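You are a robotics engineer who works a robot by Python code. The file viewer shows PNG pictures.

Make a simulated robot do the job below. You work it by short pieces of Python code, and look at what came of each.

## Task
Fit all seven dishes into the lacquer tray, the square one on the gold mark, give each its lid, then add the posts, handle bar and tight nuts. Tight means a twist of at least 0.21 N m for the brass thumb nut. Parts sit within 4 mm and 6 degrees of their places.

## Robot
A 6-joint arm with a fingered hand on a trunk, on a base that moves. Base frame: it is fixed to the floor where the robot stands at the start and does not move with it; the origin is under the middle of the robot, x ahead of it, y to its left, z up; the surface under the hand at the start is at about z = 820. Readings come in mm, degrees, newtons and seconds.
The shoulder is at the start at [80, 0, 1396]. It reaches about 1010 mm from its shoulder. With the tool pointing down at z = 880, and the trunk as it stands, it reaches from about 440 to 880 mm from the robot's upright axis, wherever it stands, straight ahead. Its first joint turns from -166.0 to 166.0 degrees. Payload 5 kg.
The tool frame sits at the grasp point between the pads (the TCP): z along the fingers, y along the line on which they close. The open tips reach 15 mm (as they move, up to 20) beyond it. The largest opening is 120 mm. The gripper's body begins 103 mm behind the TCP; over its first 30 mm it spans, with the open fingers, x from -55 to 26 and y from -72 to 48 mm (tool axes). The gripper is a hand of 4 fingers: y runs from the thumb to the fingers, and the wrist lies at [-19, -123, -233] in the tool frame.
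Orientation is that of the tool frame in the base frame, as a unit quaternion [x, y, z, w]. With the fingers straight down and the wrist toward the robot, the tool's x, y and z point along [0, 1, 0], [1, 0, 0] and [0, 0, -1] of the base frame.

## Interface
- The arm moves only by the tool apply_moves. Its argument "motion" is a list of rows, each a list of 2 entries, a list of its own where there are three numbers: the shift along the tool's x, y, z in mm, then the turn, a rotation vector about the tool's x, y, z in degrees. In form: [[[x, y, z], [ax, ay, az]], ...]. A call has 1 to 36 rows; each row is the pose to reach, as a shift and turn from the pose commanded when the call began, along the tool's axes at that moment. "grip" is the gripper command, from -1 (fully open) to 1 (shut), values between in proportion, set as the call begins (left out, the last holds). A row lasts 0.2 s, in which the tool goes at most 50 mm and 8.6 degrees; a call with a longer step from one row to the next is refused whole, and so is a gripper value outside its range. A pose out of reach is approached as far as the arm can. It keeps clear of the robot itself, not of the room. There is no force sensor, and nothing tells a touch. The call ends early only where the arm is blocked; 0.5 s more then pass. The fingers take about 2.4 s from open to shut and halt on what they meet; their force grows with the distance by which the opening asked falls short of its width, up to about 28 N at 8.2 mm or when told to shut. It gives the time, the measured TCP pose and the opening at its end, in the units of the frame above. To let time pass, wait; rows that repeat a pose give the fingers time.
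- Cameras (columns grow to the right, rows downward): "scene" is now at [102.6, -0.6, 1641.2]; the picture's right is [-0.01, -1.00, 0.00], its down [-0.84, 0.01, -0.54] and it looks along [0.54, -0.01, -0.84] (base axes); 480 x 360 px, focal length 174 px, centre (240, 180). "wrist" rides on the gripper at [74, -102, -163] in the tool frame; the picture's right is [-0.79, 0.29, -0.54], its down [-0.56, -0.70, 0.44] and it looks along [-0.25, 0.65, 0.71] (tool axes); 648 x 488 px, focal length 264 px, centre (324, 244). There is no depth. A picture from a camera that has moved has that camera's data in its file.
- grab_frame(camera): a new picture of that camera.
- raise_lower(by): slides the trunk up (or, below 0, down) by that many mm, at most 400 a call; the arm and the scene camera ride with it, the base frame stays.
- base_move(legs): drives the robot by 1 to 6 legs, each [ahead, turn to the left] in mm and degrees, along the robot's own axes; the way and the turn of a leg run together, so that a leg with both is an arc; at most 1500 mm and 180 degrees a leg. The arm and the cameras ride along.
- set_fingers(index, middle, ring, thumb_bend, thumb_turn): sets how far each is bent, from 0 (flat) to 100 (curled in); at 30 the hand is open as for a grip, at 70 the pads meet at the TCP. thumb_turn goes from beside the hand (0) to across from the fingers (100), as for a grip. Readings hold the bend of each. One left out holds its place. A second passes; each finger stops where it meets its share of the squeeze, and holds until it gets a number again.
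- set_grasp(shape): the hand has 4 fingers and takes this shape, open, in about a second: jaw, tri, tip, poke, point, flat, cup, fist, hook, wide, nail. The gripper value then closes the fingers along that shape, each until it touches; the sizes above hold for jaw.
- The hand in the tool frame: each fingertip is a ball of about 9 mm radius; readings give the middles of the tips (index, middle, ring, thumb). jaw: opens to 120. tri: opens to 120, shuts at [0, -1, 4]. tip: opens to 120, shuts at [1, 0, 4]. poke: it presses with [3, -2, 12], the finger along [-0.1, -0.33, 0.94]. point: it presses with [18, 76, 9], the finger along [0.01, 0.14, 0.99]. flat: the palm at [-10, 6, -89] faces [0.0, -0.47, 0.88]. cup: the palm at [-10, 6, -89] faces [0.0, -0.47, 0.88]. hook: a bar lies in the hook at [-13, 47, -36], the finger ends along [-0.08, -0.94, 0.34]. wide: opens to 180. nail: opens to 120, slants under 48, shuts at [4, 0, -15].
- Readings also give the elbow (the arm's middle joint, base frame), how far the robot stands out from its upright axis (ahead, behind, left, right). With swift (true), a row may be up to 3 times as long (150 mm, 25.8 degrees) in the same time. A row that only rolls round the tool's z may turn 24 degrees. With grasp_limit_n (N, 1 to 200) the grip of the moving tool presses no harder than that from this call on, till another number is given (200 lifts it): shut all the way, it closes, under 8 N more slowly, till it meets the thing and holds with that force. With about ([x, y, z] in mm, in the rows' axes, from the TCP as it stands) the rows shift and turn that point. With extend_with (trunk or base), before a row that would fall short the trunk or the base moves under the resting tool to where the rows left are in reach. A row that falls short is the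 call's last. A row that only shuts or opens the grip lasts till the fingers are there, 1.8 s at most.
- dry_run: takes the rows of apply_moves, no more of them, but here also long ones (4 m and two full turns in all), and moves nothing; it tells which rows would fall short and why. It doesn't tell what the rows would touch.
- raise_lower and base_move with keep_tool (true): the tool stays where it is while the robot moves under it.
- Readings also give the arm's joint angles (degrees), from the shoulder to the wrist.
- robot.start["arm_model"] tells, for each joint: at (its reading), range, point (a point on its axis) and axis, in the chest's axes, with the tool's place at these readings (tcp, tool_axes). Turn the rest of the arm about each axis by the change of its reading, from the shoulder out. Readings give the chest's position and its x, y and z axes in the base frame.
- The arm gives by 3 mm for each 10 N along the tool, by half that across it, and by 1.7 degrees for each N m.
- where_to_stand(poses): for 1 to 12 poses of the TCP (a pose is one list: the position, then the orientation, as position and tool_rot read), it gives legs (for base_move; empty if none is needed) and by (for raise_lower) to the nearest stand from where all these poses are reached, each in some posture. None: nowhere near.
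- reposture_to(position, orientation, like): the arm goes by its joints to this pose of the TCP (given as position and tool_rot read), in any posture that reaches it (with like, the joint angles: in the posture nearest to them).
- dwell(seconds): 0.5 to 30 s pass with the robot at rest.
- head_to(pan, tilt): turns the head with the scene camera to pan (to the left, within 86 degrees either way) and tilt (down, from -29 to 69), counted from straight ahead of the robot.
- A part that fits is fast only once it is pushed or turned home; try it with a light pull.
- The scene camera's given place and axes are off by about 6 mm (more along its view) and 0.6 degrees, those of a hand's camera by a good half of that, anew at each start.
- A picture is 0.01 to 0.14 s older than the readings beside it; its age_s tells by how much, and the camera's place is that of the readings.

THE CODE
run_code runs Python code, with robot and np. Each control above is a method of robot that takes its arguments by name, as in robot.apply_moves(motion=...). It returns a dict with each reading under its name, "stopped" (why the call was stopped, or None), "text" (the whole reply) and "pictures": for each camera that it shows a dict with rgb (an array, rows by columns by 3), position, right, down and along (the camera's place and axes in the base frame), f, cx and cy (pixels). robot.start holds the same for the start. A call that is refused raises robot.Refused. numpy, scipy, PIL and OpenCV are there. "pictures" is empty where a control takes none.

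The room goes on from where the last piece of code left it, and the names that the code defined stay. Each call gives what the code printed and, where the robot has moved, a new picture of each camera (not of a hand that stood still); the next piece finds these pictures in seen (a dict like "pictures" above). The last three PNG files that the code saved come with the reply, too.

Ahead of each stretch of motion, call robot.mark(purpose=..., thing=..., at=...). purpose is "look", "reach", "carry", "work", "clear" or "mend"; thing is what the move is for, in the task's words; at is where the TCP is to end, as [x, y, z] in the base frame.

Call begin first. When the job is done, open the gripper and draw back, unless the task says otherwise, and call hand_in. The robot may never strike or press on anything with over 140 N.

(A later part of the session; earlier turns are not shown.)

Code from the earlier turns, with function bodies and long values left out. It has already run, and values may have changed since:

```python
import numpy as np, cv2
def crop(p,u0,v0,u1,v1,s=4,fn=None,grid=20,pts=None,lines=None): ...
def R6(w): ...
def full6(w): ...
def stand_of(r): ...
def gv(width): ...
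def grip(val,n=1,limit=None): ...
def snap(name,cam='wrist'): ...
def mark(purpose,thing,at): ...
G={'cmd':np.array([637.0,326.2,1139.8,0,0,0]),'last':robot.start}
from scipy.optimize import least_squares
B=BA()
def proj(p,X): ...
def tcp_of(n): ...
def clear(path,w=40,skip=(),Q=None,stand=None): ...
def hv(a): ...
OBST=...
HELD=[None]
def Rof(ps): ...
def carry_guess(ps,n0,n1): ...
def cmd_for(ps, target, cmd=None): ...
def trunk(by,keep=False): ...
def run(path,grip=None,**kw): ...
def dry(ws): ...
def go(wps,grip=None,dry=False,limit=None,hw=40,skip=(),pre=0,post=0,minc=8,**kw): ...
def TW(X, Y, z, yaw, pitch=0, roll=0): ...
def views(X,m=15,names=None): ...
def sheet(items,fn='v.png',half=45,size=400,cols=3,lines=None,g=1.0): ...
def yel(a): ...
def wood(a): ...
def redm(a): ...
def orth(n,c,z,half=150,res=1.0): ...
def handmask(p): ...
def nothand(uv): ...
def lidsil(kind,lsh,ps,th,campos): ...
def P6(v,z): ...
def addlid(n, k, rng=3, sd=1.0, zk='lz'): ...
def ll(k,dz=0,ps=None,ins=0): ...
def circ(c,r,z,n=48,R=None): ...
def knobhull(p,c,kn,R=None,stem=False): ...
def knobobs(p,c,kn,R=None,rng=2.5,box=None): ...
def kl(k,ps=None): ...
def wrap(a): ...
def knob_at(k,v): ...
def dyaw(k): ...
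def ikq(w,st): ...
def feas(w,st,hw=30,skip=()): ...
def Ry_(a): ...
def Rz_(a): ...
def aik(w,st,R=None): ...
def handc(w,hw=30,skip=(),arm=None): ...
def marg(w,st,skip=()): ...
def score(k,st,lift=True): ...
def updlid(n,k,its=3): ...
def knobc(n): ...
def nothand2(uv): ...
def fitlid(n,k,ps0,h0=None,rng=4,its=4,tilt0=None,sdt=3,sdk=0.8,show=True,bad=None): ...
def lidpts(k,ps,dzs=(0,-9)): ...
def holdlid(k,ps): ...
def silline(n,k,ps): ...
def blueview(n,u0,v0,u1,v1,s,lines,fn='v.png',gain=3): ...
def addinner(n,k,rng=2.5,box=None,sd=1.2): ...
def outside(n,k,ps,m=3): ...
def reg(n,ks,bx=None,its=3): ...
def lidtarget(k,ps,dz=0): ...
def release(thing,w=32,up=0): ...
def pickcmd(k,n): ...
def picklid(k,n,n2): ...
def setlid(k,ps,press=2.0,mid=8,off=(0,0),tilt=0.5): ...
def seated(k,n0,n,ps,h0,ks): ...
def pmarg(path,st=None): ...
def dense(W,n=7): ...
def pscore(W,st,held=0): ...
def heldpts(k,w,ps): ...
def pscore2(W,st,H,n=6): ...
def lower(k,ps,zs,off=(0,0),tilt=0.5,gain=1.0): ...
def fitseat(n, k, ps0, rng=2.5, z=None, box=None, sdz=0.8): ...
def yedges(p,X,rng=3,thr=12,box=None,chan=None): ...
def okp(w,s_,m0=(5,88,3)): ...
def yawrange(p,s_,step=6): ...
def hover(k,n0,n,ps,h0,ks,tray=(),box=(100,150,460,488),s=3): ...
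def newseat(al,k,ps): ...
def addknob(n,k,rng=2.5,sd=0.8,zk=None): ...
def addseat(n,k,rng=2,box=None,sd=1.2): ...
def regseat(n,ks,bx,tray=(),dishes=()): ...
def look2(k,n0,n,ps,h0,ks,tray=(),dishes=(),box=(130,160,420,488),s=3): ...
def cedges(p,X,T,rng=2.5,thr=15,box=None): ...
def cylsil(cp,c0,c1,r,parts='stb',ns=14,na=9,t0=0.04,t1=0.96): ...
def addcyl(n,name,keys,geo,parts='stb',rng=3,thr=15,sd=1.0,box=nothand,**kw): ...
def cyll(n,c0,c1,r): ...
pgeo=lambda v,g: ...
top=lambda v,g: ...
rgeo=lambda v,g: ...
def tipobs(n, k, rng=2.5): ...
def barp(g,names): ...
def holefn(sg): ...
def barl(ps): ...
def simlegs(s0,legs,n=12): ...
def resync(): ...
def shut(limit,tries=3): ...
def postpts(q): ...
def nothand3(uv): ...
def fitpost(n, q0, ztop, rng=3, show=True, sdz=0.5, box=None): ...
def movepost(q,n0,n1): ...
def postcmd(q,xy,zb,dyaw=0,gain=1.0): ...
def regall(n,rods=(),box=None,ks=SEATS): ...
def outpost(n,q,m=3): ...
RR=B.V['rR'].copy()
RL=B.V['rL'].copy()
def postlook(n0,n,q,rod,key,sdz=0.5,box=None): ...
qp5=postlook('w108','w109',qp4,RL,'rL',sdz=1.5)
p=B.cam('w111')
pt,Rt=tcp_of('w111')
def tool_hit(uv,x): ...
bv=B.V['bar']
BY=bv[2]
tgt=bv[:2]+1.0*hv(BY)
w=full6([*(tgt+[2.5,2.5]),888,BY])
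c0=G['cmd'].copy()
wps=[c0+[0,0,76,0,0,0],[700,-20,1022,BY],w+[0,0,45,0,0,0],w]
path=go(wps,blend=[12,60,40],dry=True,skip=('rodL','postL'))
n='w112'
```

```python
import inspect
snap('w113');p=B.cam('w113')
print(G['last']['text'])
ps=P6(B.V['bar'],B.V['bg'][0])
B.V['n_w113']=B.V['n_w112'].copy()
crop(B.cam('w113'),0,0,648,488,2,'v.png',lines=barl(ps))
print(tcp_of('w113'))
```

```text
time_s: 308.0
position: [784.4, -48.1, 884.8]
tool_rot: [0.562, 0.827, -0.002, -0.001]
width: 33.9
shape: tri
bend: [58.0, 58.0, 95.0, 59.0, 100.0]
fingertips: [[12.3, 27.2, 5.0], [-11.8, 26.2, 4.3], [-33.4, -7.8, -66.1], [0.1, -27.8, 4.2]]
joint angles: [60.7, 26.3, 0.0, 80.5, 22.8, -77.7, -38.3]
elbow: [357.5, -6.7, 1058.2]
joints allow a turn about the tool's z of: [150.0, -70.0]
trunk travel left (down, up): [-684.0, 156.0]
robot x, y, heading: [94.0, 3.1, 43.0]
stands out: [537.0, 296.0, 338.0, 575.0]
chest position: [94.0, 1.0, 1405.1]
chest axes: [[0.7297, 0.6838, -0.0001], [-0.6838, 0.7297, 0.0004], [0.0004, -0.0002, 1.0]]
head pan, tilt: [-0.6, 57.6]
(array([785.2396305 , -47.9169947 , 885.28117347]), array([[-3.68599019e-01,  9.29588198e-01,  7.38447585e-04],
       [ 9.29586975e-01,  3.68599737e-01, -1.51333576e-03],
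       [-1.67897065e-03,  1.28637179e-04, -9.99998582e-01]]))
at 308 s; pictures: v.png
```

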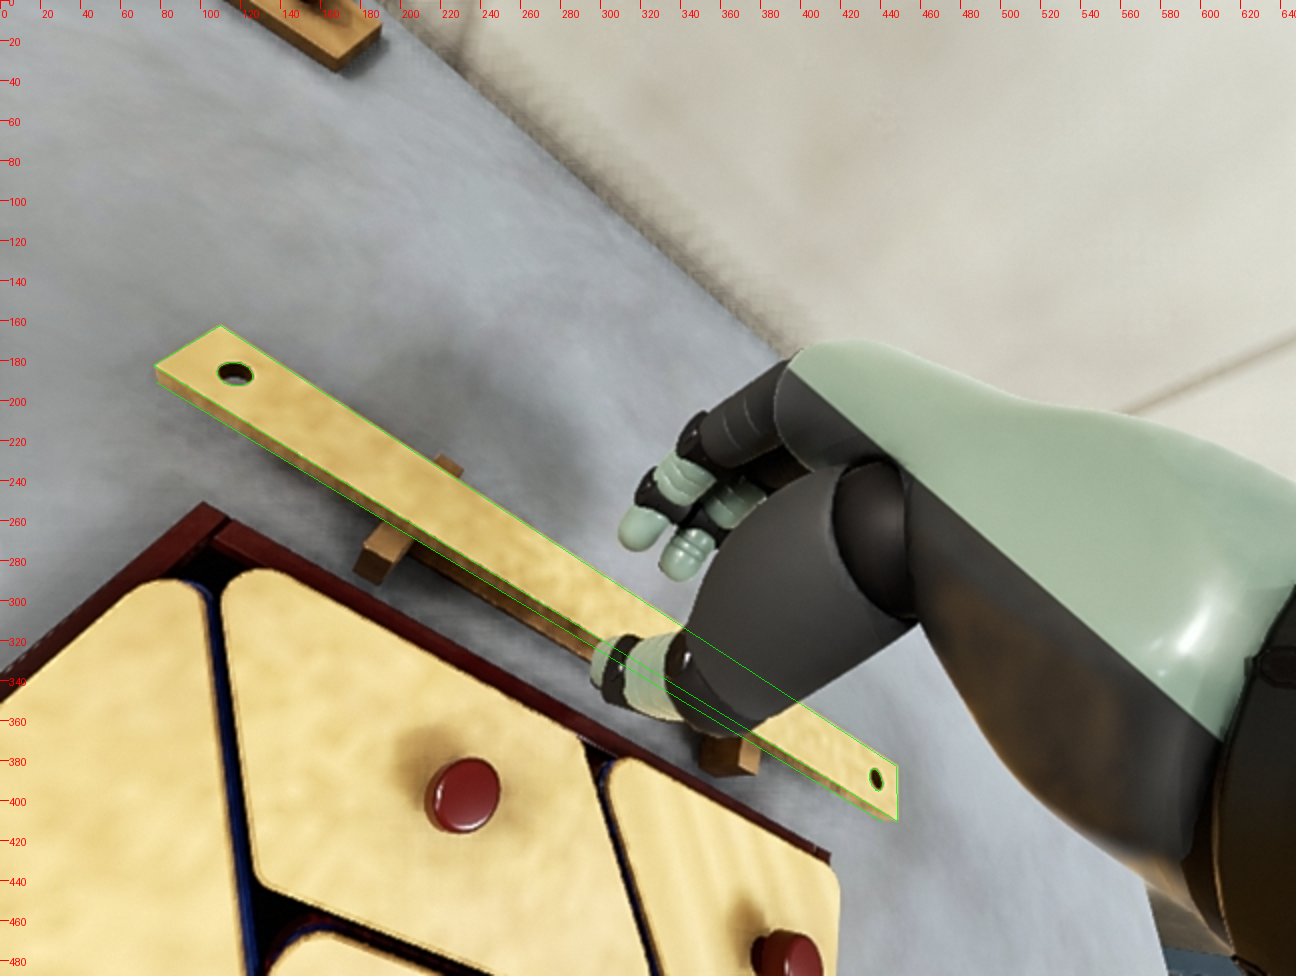

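```python
c=G['cmd'].copy();err=tcp_of('w113')[0]-c[:3]
w=np.r_[np.array([786.0,-48.3,858.3])-err,21.57,0,0]
mark('reach','handle bar',[786,-48.3,858.3])
go([w],v=15)
snap('w114');regall('w114')
crop(B.cam('w114'),0,0,648,488,2,'v.png',lines=barl(P6(B.V['bar'],B.V['bg'][0])))
```

```text
rows 5 ik err 0.0 qmin [ 60.  26.   0.  76.  23. -77. -40.] qmax [ 60.  27.   0.  80.  23. -74. -38.] maxstep 1.3
clear {'rodL': (70, 'arm', 4)} every row is in reach
t 309.3 pos [785.3 -47.9 860. ] err [-4.  -1.8 -1. ] roterr [-0.19  0.13  0.03] w 33.9 q [60.6, 25.8, 0.0, 77.1, 23.1, -73.9, -39.8] chest [93.7, 1.2, 1405.1] stopped None
{'w114:kSP': (23, 0.45), 'w114:SM': (34, 0.14), 'w114:SLb': (7, 0.54), 'w114:SP': (71, 0.17)}
noise [ 0.2   0.39 -1.04 -0.01  0.02 -0.09] tcp [785.8 -47.4 860.1] err [-3.5 -1.3 -0.9]
at 309 s; pictures: scene, wrist, v.png
```

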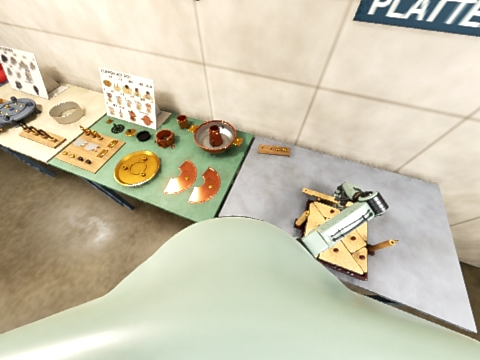

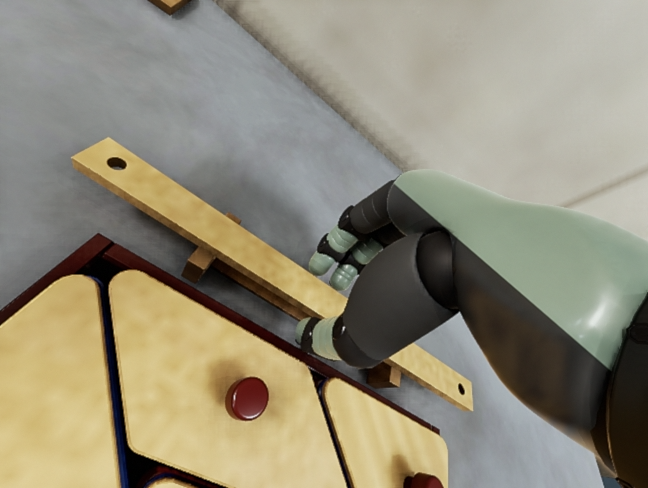

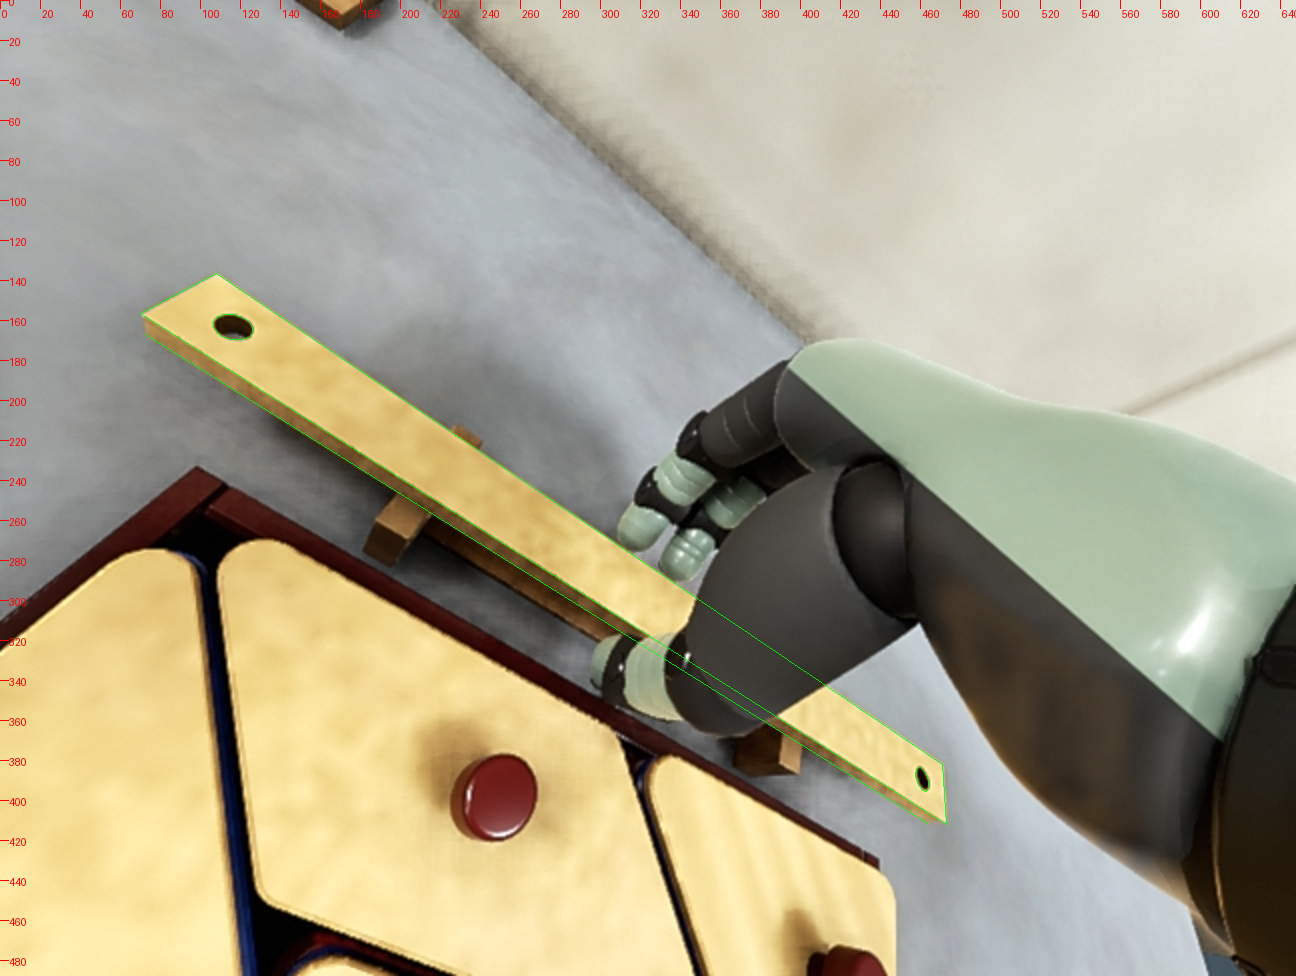

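```python
c=G['cmd'].copy();w=c.copy();w[2]-=2.0
run(np.array([w,w,w,w]),1,grasp_limit_n=16)
print(G['last']['fingertips'])
snap('w115');regall('w115')
crop(B.cam('w115'),0,0,648,488,2,'v.png',lines=barl(P6(B.V['bar'],B.V['bg'][0])))
```

```text
t 310.6 pos [785.9 -47.5 858. ] err [-3.4 -1.4 -1. ] roterr [-0.19  0.13  0.03] w 20.3 q [60.7, 25.8, 0.0, 76.7, 23.2, -73.6, -40.0] chest [93.7, 1.2, 1405.1] stopped None
[[12.0, 17.2, 5.4], [-10.4, 19.5, 4.3], [-32.8, -7.7, -70.4], [-0.5, -20.9, 3.0]]
{'w115:kSP': (23, 0.43), 'w115:SM': (27, 0.13), 'w115:SLb': (7, 0.43), 'w115:SP': (69, 0.18)}
noise [ 0.42  0.1  -0.13  0.03  0.07 -0.05] tcp [786.1 -47.6 857.8] err [-3.1 -1.5 -1.2]
at 311 s; pictures: scene, wrist, v.png
```

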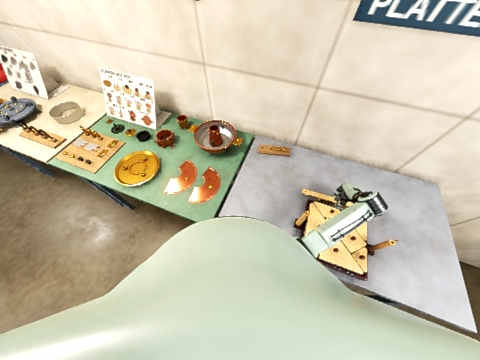

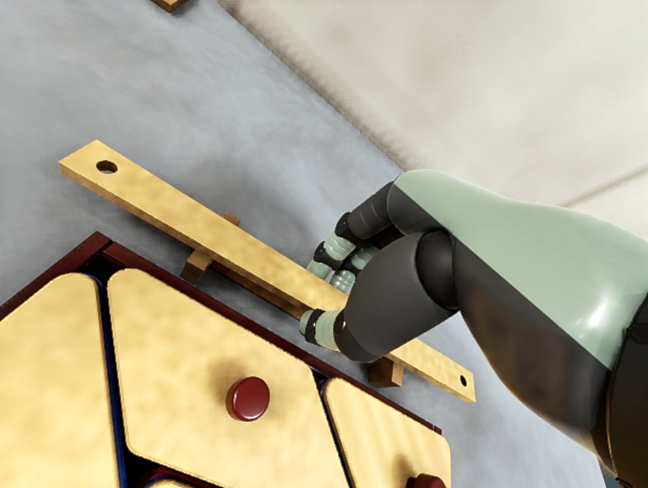

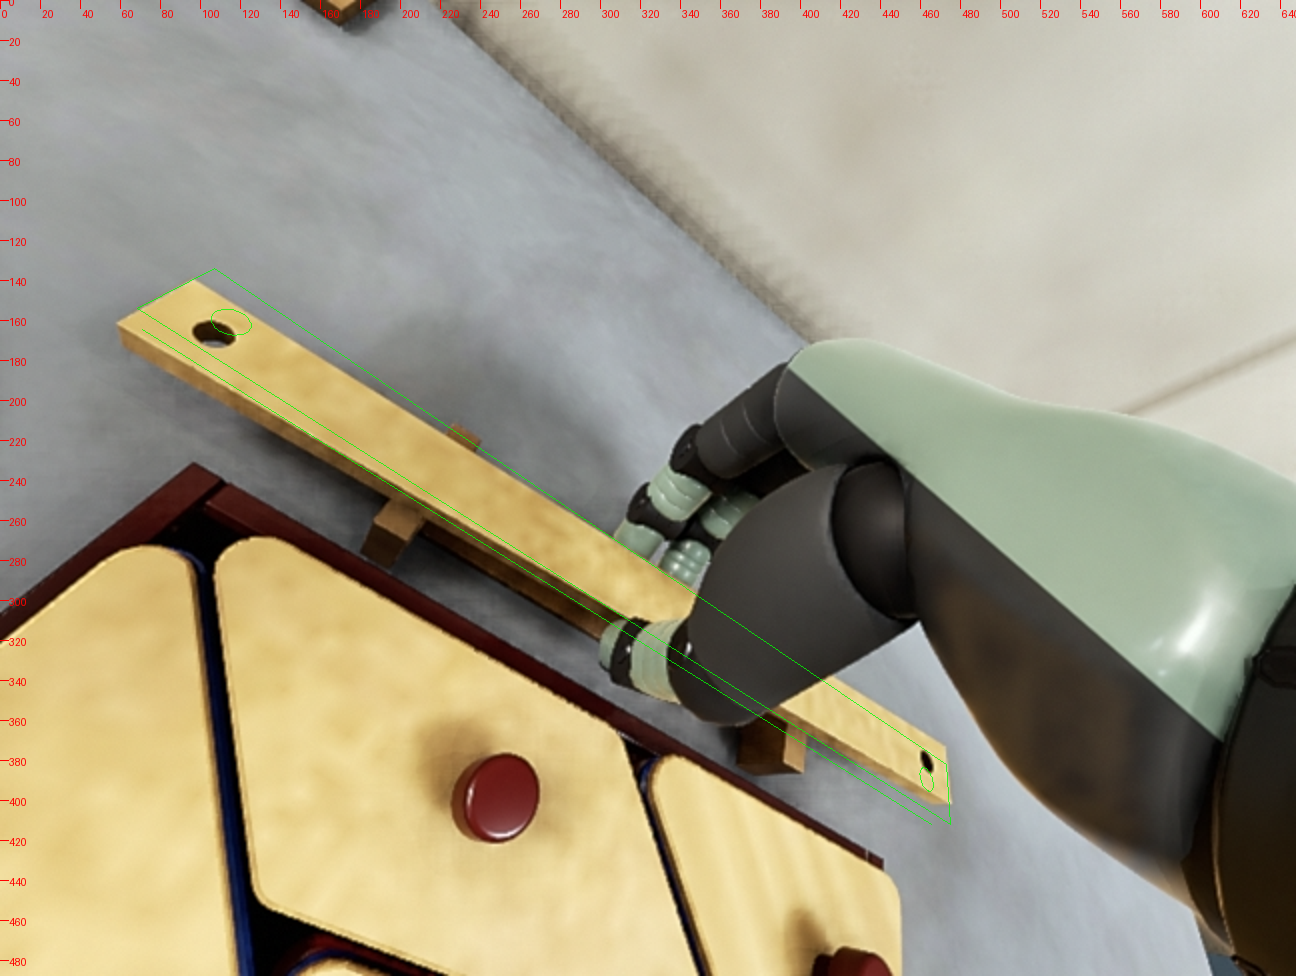

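```python
import cv2
from PIL import Image
# mask of the hand for the bar grip
HM4=np.zeros((488,648),np.uint8)
cv2.fillPoly(HM4,[np.array([[292,312],[312,300],[332,303],[343,303],[345,290],[330,280],[303,268],[305,250],[335,205],[395,165],[648,200],[648,488],[585,488],[585,440],[500,400],[455,322],[420,340],[372,368],[335,358],[294,342]],np.int32)],1)
def nothand4(uv): return 1<uv[0]<646 and 1<uv[1]<486 and not HM4[int(uv[1]),int(uv[0])]
def barmodel(g):
    # local points and tangents, with group names
    X=[];T=[];K=[]
    ys=np.linspace(-g[1]+6,g[1]-6,60)
    for k,(x,z) in dict(far=(g[2],0),near=(-g[2],0),nearb=(-g[2],-g[3])).items():
        for y in ys: X.append([x,y,z]);T.append([0,1,0]);K.append(k)
    for k,y in dict(endL=g[1],endR=-g[1]).items():
        for x in np.linspace(-g[2]+3,g[2]-3,8 if k=='endL' else 6): X.append([x,y,0]);T.append([1,0,0]);K.append(k)
    for k,sg in dict(hL=1,hR=-1).items():
        for a in np.radians(np.arange(0,360,20 if sg>0 else 30)): X.append([g[5]*np.cos(a),sg*g[4]+g[5]*np.sin(a),0]);T.append([-np.sin(a),np.cos(a),0]);K.append(k)
    return np.array(X,float),np.array(T,float),np.array(K)
def fitbar(n,ps0,rngs=(3,2,1.5,1.5),box=None,use=None,prior=None,show=True):
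    p=B.cam(n);g=B.V['bg'];Xl,Tl,K=barmodel(g);ps=np.array(ps0,float);pt,Rt=tcp_of(n)
    if use is not None: m=np.isin(K,use);Xl,Tl,K=Xl[m],Tl[m],K[m]
    bx=lambda uv:nothand4(uv) and (box is None or box(uv))
    for rg in rngs:
        o=cedges(p,Xl@Rof(ps).T+ps[:3],Tl@Rof(ps).T,rg,14,bx)
        wt=np.where(np.isin(K[o[0]],['near','nearb','far']),0.6,1.0)
        def res(v):
            r=[((proj(p,Xl[o[0]]@Rof(v).T+v[:3])-o[1])*o[2]).sum(1)*wt/0.3]
            if prior is not None: r.append(prior(v,pt,Rt))
            return np.concatenate(r)
        f=least_squares(res,ps,loss='soft_l1',f_scale=1.0);ps=f.x
    sd=np.sqrt(np.diag(np.linalg.inv(f.jac.T@f.jac)));r=f.fun[:len(o[0])]*0.3/wt
    print('bar',ps.round(2),'sd',sd.round(2),{k:(int((K[o[0]]==k).sum()),round(float(r[K[o[0]]==k].mean()),2),round(float(r[K[o[0]]==k].std()),2)) for k in np.unique(K[o[0]])})
    H=barholes(ps);print(' holes top L',H[0].round(1),'R',H[1].round(1),'| in tool: centre',(Rt.T@(ps[:3]-pt)).round(2),'L',(Rt.T@(H[0]-pt)).round(1),'R',(Rt.T@(H[1]-pt)).round(1))
    return ps
def barholes(ps,z=0): g=B.V['bg'];return np.array([[0,g[4],z],[0,-g[4],z]])@Rof(ps).T+ps[:3]
def barshow(n,ps,extra=[]):
    p=B.cam(n);L=barl(ps)+extra;H=proj(p,barholes(ps))
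    ims=[]
    for i,(u,v) in enumerate(H):
        u=int(np.clip(u,50,598));v=int(np.clip(v,45,443));crop(p,u-50,v-45,u+50,v+45,7,f'/tmp/b{i}.png',grid=10,lines=L);ims.append(Image.open(f'/tmp/b{i}.png'))
    W=Image.new('RGB',(sum(i.width for i in ims),ims[0].height));W.paste(ims[0],(0,0));W.paste(ims[1],(ims[0].width,0));W.save('v.png')
# check on the lying bar first
ps_l=fitbar('w114',P6(B.V['bar'],B.V['bg'][0]),box=nothand2)
# start value for the gripped bar from the hole centres
p=B.cam('w115')
f=least_squares(lambda v:(proj(p,barholes(P6(v,B.V['bg'][0])))-np.array([[107,167],[463.5,380.5]])).ravel(),B.V['bar']);print(f.x,f.fun)
ps=fitbar('w115',P6(f.x,B.V['bg'][0]));barshow('w115',ps)
```

```text
bar [ 7.8527e+02 -4.8480e+01  8.5853e+02  2.1610e+01 -7.0000e-02 -1.5000e-01] sd [0.05 0.29 0.16 0.07 0.13 0.3 ] {np.str_('endL'): (8, 0.02, 0.05), np.str_('endR'): (6, 0.03, 0.13), np.str_('far'): (38, 0.04, 0.04), np.str_('hL'): (18, -0.11, 0.1), np.str_('hR'): (12, -0.38, 0.16), np.str_('near'): (45, -0.02, 0.09), np.str_('nearb'): (41, -0.07, 0.28)}
 holes top L [725.5 102.5 858.2] R [ 845.1 -199.4  858.9] | in tool: centre [-0.82 -0.87  1.55] L [161.5  -0.9   1.3] R [-163.2   -0.8    1.8]
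[785.79078783 -48.51725788  24.22598358] [ 0.1168457   0.16884287 -0.58466556  0.04278078]
bar [ 7.8567e+02 -4.8860e+01  8.5898e+02  2.4250e+01 -3.3000e-01  7.7000e-01] sd [0.05 0.26 0.16 0.06 0.13 0.29] {np.str_('endL'): (8, 0.01, 0.07), np.str_('endR'): (6, 0.03, 0.05), np.str_('far'): (43, 0.0, 0.09), np.str_('hL'): (18, -0.02, 0.14), np.str_('hR'): (12, -0.34, 0.13), np.str_('near'): (44, -0.04, 0.08), np.str_('nearb'): (42, 0.01, 0.13)}
 holes top L [719.   99.2 859. ] R [ 852.3 -196.9  858.9] | in tool: centre [-0.99 -0.91 -1.17] L [161.2  -8.5  -1.7] R [-163.2    6.7   -0.7]
at 311 s; pictures: b0.png, b1.png, v.png
```

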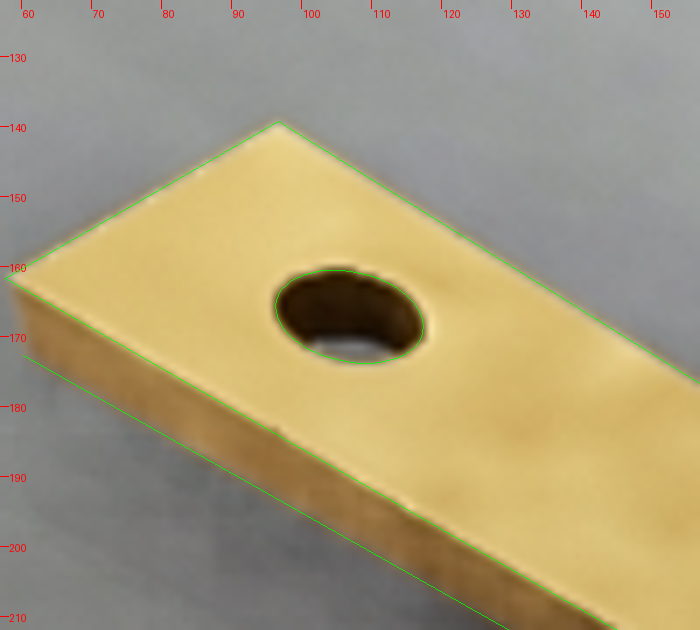

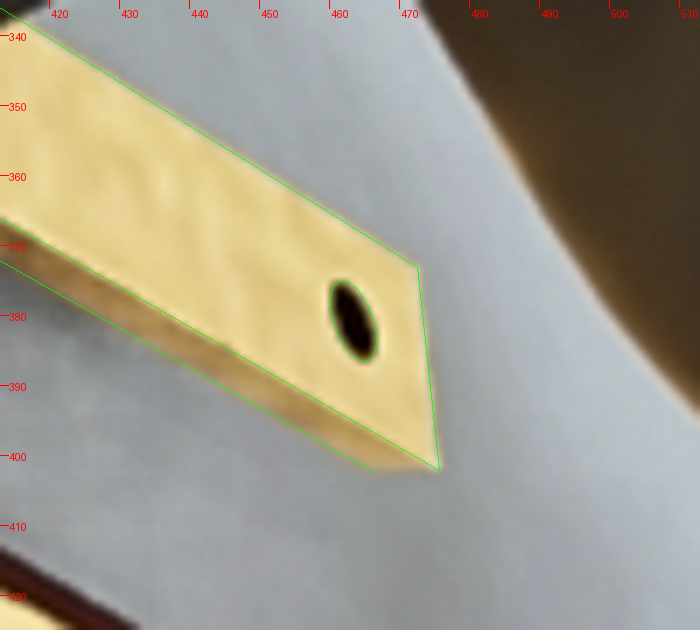

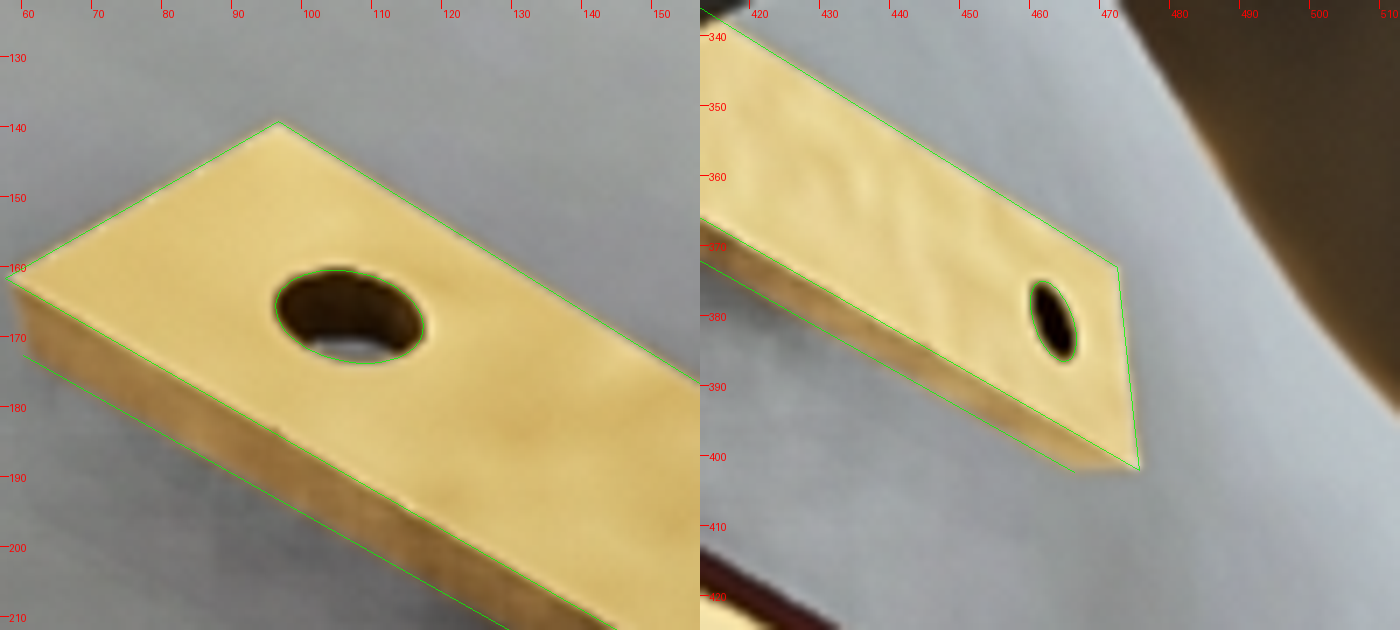

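```python
np.set_printoptions(suppress=True,linewidth=160)
RL=np.array(RL);RR=np.array(RR);RM=(RL+RR)/2;d=RL-RR;RY=np.degrees(np.arctan2(d[1],d[0]))-90;print(RM,RY,np.linalg.norm(d))
st=stand_of(G['last']) if 'r' in inspect.signature(stand_of).parameters else stand_of();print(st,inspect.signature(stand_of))
for cz in [1405,1450,1500,1555]:
    s_=list(st);s_[3]=cz
    for z in [1018,976]:
        m=marg(full6([*RM,z,19]),s_);print(cz,z,{k:np.round(v,0) for k,v in m.items()})
print(B.V['rg'],B.V['rL'],B.V['rR'])
```

```text
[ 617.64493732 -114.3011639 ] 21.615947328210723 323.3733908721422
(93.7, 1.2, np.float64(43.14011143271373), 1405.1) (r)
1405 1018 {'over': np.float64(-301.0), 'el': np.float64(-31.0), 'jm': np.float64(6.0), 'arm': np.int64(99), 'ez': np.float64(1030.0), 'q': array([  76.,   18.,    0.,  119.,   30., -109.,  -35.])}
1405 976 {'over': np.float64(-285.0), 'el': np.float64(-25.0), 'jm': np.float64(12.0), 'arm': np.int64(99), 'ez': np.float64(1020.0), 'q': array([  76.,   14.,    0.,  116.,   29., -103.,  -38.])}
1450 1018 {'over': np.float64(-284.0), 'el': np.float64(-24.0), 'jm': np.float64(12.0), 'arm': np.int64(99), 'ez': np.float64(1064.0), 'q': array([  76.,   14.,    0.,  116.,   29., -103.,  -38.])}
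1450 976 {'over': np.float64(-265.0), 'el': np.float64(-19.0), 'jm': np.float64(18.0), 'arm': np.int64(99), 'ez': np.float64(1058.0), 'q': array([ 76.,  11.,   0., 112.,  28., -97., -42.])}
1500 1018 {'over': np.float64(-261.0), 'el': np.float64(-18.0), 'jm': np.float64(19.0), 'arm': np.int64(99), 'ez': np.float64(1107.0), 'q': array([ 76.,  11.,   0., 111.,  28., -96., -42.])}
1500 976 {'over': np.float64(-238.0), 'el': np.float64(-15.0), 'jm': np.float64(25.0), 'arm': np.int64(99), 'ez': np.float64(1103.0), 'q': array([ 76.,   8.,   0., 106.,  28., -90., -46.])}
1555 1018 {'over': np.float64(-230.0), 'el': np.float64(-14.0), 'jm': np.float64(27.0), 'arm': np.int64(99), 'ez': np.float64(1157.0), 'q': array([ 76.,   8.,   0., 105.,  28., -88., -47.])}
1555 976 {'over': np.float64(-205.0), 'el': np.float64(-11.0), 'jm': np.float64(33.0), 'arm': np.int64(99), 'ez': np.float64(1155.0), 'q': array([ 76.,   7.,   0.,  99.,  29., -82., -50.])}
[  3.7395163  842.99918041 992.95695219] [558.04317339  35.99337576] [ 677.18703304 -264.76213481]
at 311 s; pictures: none, as the robot has not moved
```

```python
mark('carry','handle bar',[RM[0],RM[1],1012])
trunk(60)
snap('w116');regall('w116');print(G['last']['fingertips'])
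ps=fitbar('w116',carry_guess(ps,'w115','w116'),rngs=(5,3,2,1.5));barshow('w116',ps)
```

```text
t 311.9 pos [786.5 -48.6 916.9] err [-2.8 -2.5 -2.2] roterr [-0.19  0.13  0.03] w 19.2 q [60.7, 25.8, 0.0, 76.6, 23.2, -73.6, -40.0] chest [94.4, 0.9, 1465.2] stopped None
{'w116:kSM': (13, 0.21), 'w116:kSP': (22, 0.29), 'w116:SM': (37, 0.09), 'w116:SLb': (9, 0.37), 'w116:SP': (105, 0.15)}
noise [-0.38 -0.02  0.73  0.08  0.05 -0.04] tcp [786.6 -48.  917.6] err [-2.7 -1.9 -1.6]
[[12.0, 17.2, 5.4], [-10.4, 19.5, 4.3], [-32.9, -5.1, -76.6], [0.2, -21.8, 3.2]]
bar [785.65 -48.71 918.48  23.71  -0.86  -0.04] sd [0.06 0.27 0.16 0.06 0.13 0.29] {np.str_('endL'): (8, -0.01, 0.09), np.str_('endR'): (6, 0.03, 0.13), np.str_('far'): (45, -0.02, 0.06), np.str_('hL'): (16, -0.05, 0.14), np.str_('hR'): (12, -0.47, 0.11), np.str_('near'): (45, -0.05, 0.1), np.str_('nearb'): (45, 0.06, 0.17)}
 holes top L [720.4  99.9 916.2] R [ 850.9 -197.3  920.7] | in tool: centre [-0.34 -1.18 -0.92] L [161.9  -7.5   0.6] R [-162.6    5.1   -2.4]
at 312 s; pictures: scene, wrist, b0.png, b1.png, v.png
```

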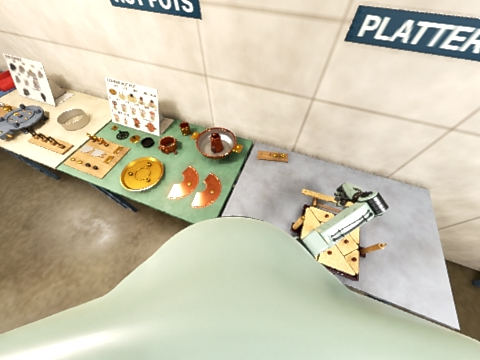

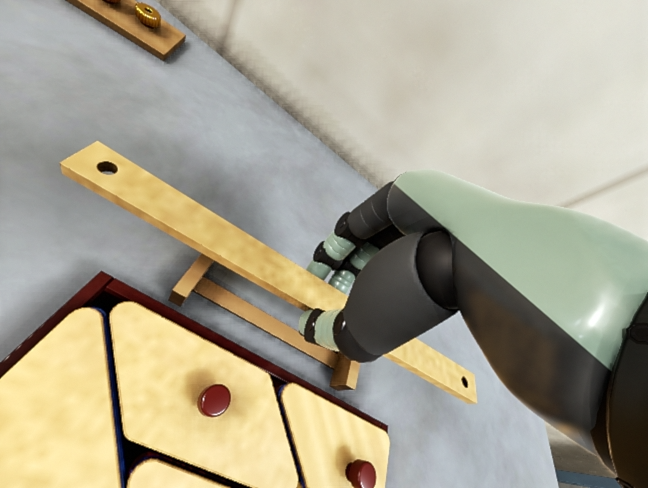

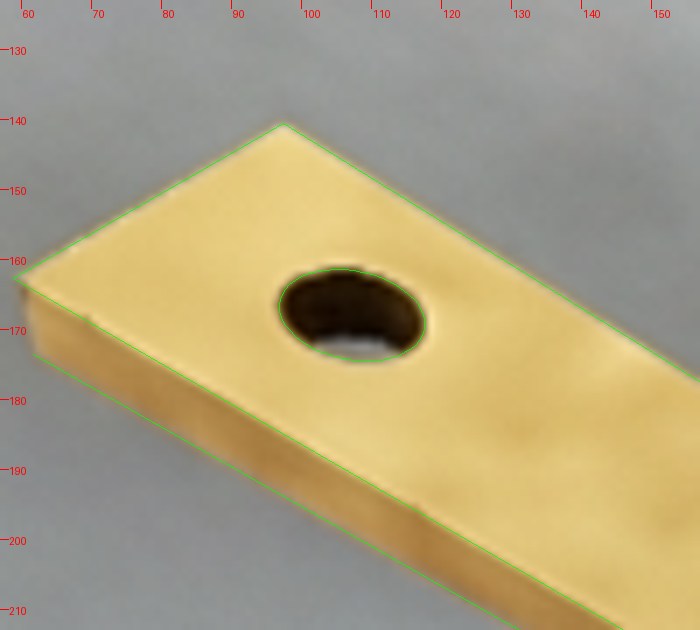

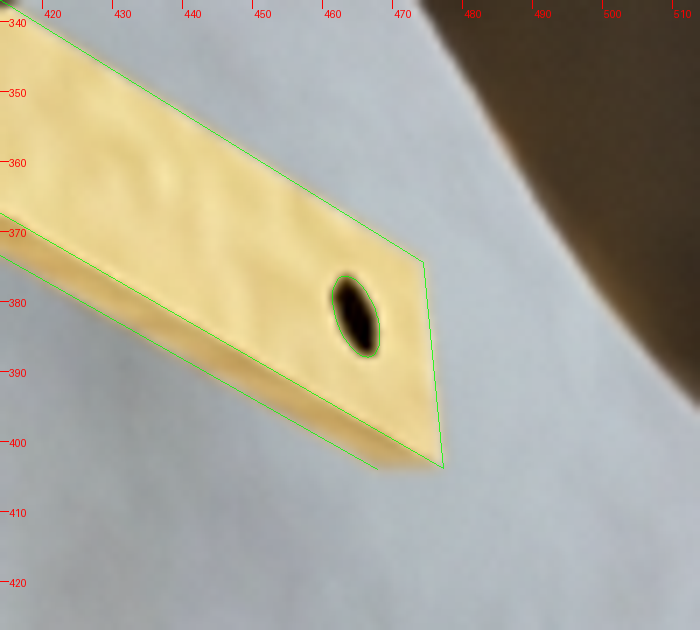

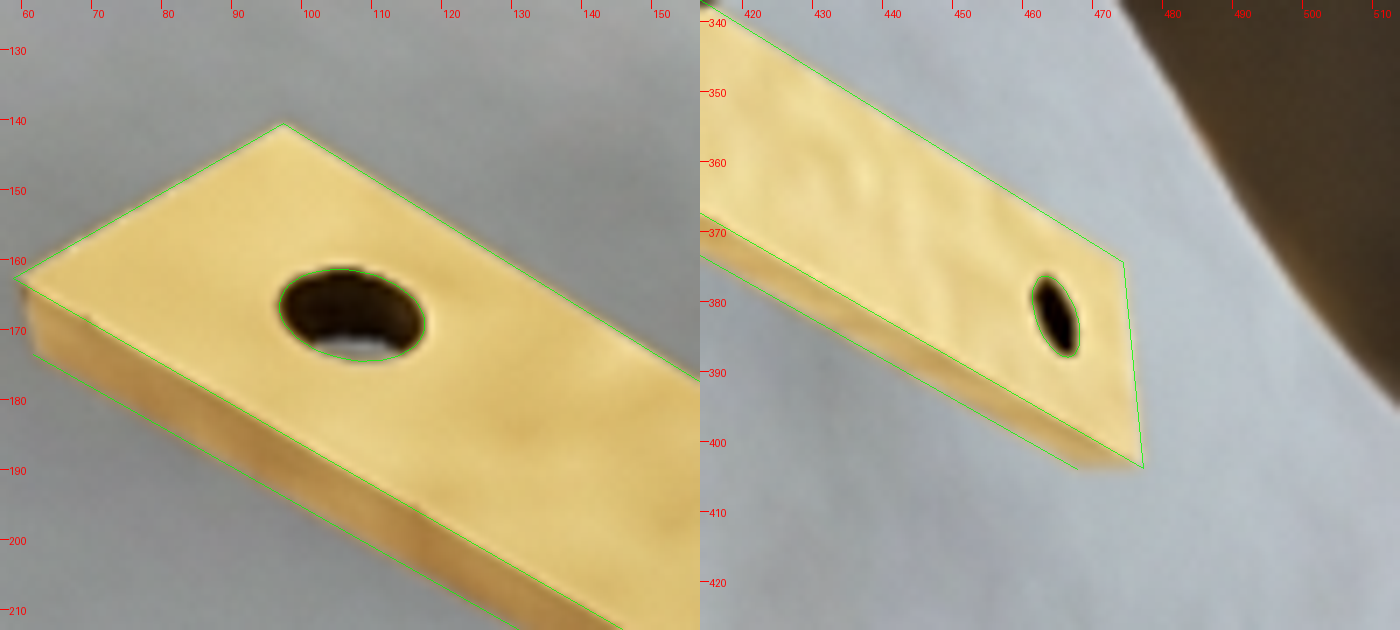

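```python
def intool(ps,pt,Rt): return np.r_[Rt.T@(ps[:3]-pt),Rt.T@(Rof(ps)@[0,1,0])*162.3,Rt.T@(Rof(ps)@[1,0,0])*13]
flat=lambda v,pt,Rt:np.r_[(v[2]-858.6)/0.3,(Rof(v)@[0,1,0])[2]*162/0.3,(Rof(v)@[1,0,0])[2]*13/0.5]
use=['far','near','endL','endR','hL','hR']
ps5=fitbar('w115',P6(f.x,858.6),prior=flat,use=use)
ref=intool(ps5,*tcp_of('w115'));print(ref.round(2))
def mkprior(ref,s=1.0): return lambda v,pt,Rt:((intool(v,pt,Rt)-ref)/(s*np.array([0.5,0.4,0.4,9,0.4,2,9,9,0.5])))
ps6=fitbar('w116',carry_guess(ps5,'w115','w116'),prior=mkprior(ref),use=use);print((intool(ps6,*tcp_of('w116'))-ref).round(2))
ps6b=fitbar('w116',ps6,use=use);ps5b=fitbar('w115',ps5,use=use)
```

```text
bar [785.63 -48.78 858.93  24.21  -0.34   0.7 ] sd [0.05 0.21 0.13 0.05 0.12 0.28] {np.str_('endL'): (8, -0.02, 0.07), np.str_('endR'): (6, 0.04, 0.04), np.str_('far'): (43, 0.01, 0.1), np.str_('hL'): (18, -0.01, 0.14), np.str_('hR'): (12, -0.35, 0.13), np.str_('near'): (44, -0.03, 0.07)}
 holes top L [719.1  99.3 858.9] R [ 852.2 -196.8  859. ] | in tool: centre [-0.89 -0.87 -1.08] L [161.3  -8.4  -1.4] R [-163.1    6.6   -0.7]
[ -0.89  -0.87  -1.08 162.13  -7.47  -0.37   0.6   12.99   0.15]
bar [785.65 -49.02 918.64  23.78  -0.82   0.15] sd [0.06 0.28 0.16 0.07 0.13 0.3 ] {np.str_('endL'): (8, 0.04, 0.08), np.str_('endR'): (6, 0.05, 0.11), np.str_('far'): (44, 0.01, 0.06), np.str_('hL'): (17, -0.07, 0.16), np.str_('hR'): (12, -0.45, 0.1), np.str_('near'): (44, -0.03, 0.1)}
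 holes top L [720.2  99.5 916.7] R [ 851.1 -197.6  920.6] | in tool: centre [-0.62 -1.29 -1.08] L [161.6  -7.8   0.1] R [-162.8    5.2   -2.3]
[ 0.26 -0.42 -0.    0.04  1.    1.57 -0.08  0.   -0.07]
bar [785.62 -48.77 918.51  23.71  -0.87   0.03] sd [0.06 0.34 0.19 0.08 0.13 0.32] {np.str_('endL'): (8, 0.0, 0.08), np.str_('endR'): (6, 0.02, 0.13), np.str_('far'): (45, 0.01, 0.07), np.str_('hL'): (16, -0.05, 0.14), np.str_('hR'): (12, -0.46, 0.09), np.str_('near'): (45, -0.03, 0.1)}
 holes top L [720.3  99.8 916.3] R [ 850.9 -197.4  920.7] | in tool: centre [-0.39 -1.23 -0.95] L [161.8  -7.5   0.5] R [-162.6    5.1   -2.4]
bar [785.63 -48.84 858.97  24.22  -0.34   0.75] sd [0.06 0.31 0.18 0.08 0.13 0.32] {np.str_('endL'): (8, 0.0, 0.07), np.str_('endR'): (6, 0.03, 0.04), np.str_('far'): (43, 0.01, 0.1), np.str_('hL'): (18, -0.01, 0.14), np.str_('hR'): (12, -0.34, 0.13), np.str_('near'): (44, -0.03, 0.07)}
 holes top L [719.   99.2 859. ] R [ 852.2 -196.9  859. ] | in tool: centre [-0.95 -0.9  -1.12] L [161.2  -8.4  -1.5] R [-163.1    6.6   -0.7]
at 312 s; pictures: none, as the robot has not moved
```

```python
ps=(ps6+ps6b)/2
w=cmd_for(ps,[RM[0],RM[1],1015,RY,0,0]);print(w)
w1=w.copy();w1[:2]+=75*hv(RY);w1[2]+=3
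g=B.V['bg'];pt,Rt=tcp_of('w116')
P=np.array([[x,y,-g[3]] for x in(-13,0,13) for y in(-178,-162,162,178)])@Rof(ps).T+ps[:3]
HELD[0]=None
path=go([w1,w],dry=True,blend=45,v=40)
# clearance of the bar over the rod tips along the path
for q in path:
    R=R6(q);D=R@R6(G['cmd']).T;Pq=q[:3]+(P-G['cmd'][:3])@D.T
    print(q.round(1),'gap a',round(float(((Pq[:,:2]-RM)@hv(RY)).min()),1),'low z',Pq[:,2].min().round(1))
```

```text
[ 621.38906338 -111.66073087 1015.59087624   19.43767988    0.39278979    0.75074339]
rows 8 ik err 0.0 qmin [  61.   13.    0.   79.   23. -100.  -40.] qmax [ 76.  25.   0. 113.  30. -75. -36.] maxstep 7.5
clear {} every row is in reach
[782.5 -48.7 926.   21.4   0.    0.1] gap a 153.8 low z 913.9
[766.6 -54.9 942.1  21.1   0.1   0.2] gap a 137.8 low z 930.5
[741.8 -64.5 967.2  20.5   0.2   0.4] gap a 112.9 low z 956.1
[714.5 -75.  994.4  20.    0.3   0.6] gap a 85.4 low z 983.9
[ 682.1  -87.7 1013.5   19.5    0.4    0.7] gap a 52.0 low z 1003.5
[ 649.6 -100.5 1016.8   19.4    0.4    0.8] gap a 17.3 low z 1006.9
[ 629.2 -108.6 1015.9   19.4    0.4    0.8] gap a -4.6 low z 1006.0
[ 621.4 -111.7 1015.6   19.4    0.4    0.8] gap a -13.0 low z 1005.7
at 312 s; pictures: scene, wrist
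```

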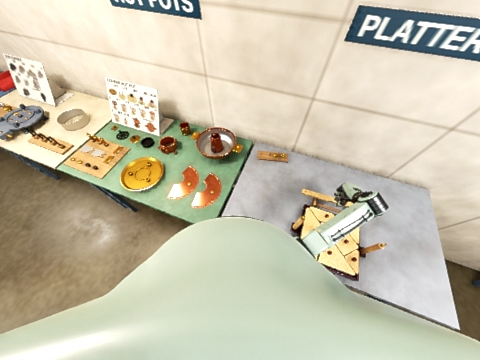

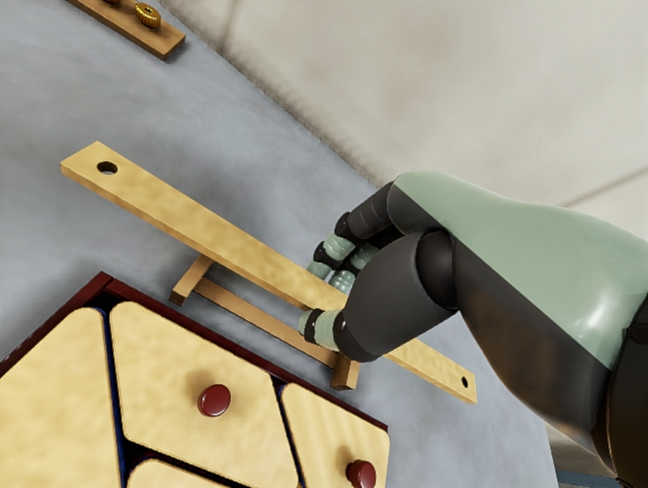

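```python
go([w1,w],blend=45,v=36)
snap('w117');B.cam('w117');pg=carry_guess(ps,'w116','w117')
def outbar(n,ps,m=5):
    M=np.zeros((488,648),np.uint8);g=B.V['bg']
    P=np.array([[x,y,z] for x in(-g[2],g[2]) for y in(-g[1],g[1]) for z in(0,-g[3])])@Rof(ps).T+ps[:3]
    cv2.fillConvexPoly(M,cv2.convexHull(proj(B.cam(n),P).astype(np.int32)),1);M=cv2.dilate(M,np.ones((2*m+1,2*m+1),np.uint8))|HM4
    return lambda uv:1<uv[0]<646 and 1<uv[1]<486 and not M[int(uv[1]),int(uv[0])]
regall('w117',box=outbar('w117',pg))
ps7=fitbar('w117',carry_guess(ps,'w116','w117'),rngs=(5,3,2,1.5),use=use)
def rodl(n): return [np.array([[*r,z] for z in(967.5,995.5)]) for r in(RL,RR)]+[circ(r,3.75,z) for r in(RL,RR) for z in(993,)]+[circ(r,11,967.5) for r in(RL,RR)]
barshow('w117',ps7,rodl('w117'));Hb=barholes(ps7,-9.3);print('bottom of holes off',(Hb[0,:2]-RL).round(1),(Hb[1,:2]-RR).round(1),Hb[:,2].round(1))
```

```text
rows 9 ik err 0.0 qmin [  61.   13.    0.   78.   23. -100.  -40.] qmax [ 76.  25.   0. 113.  30. -75. -36.] maxstep 6.6
clear {} every row is in reach
t 314.0 pos [ 616.9 -114.1 1013.5] err [-4.5 -2.4 -2.1] roterr [-0.14 -0.09  0.19] w 19.2 q [76.4, 12.5, 0.0, 113.6, 29.9, -100.2, -40.3] chest [94.0, 0.9, 1465.2] stopped None
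{'w117:kSQ': (23, 0.17), 'w117:kSs1': (23, 0.35), 'w117:kSs2': (23, 0.21), 'w117:kSLa': (23, 0.26), 'w117:kSLb': (23, 0.8), 'w117:SQ': (39, 0.2), 'w117:Ss2': (27, 0.24), 'w117:SLa': (70, 0.25), 'w117:SLb': (30, 0.7), 'w117:SP': (13, 0.26)}
noise [-1.07 -0.27 -0.16  0.08  0.03 -0.04] tcp [ 617.7 -113.8 1013.5] err [-3.7 -2.1 -2.1]
bar [ 616.66 -114.31 1014.32   21.62   -0.1    -0.54] sd [0.06 0.34 0.18 0.08 0.13 0.33] {np.str_('endL'): (8, 0.02, 0.05), np.str_('endR'): (6, 0.01, 0.14), np.str_('far'): (44, 0.06, 0.29), np.str_('hL'): (15, -0.07, 0.09), np.str_('hR'): (12, -0.44, 0.16), np.str_('near'): (45, -0.03, 0.12)}
 holes top L [ 556.8   36.6 1013.5] R [ 676.5 -265.2 1015.1] | in tool: centre [-0.14 -1.14 -0.83] L [162.1  -7.1   1.2] R [-162.4    4.8   -2.9]
bottom of holes off [-1.1  0.6] [-0.7 -0.6] [1004.2 1005.8]
at 314 s; pictures: scene, wrist, b0.png, b1.png, v.png
```

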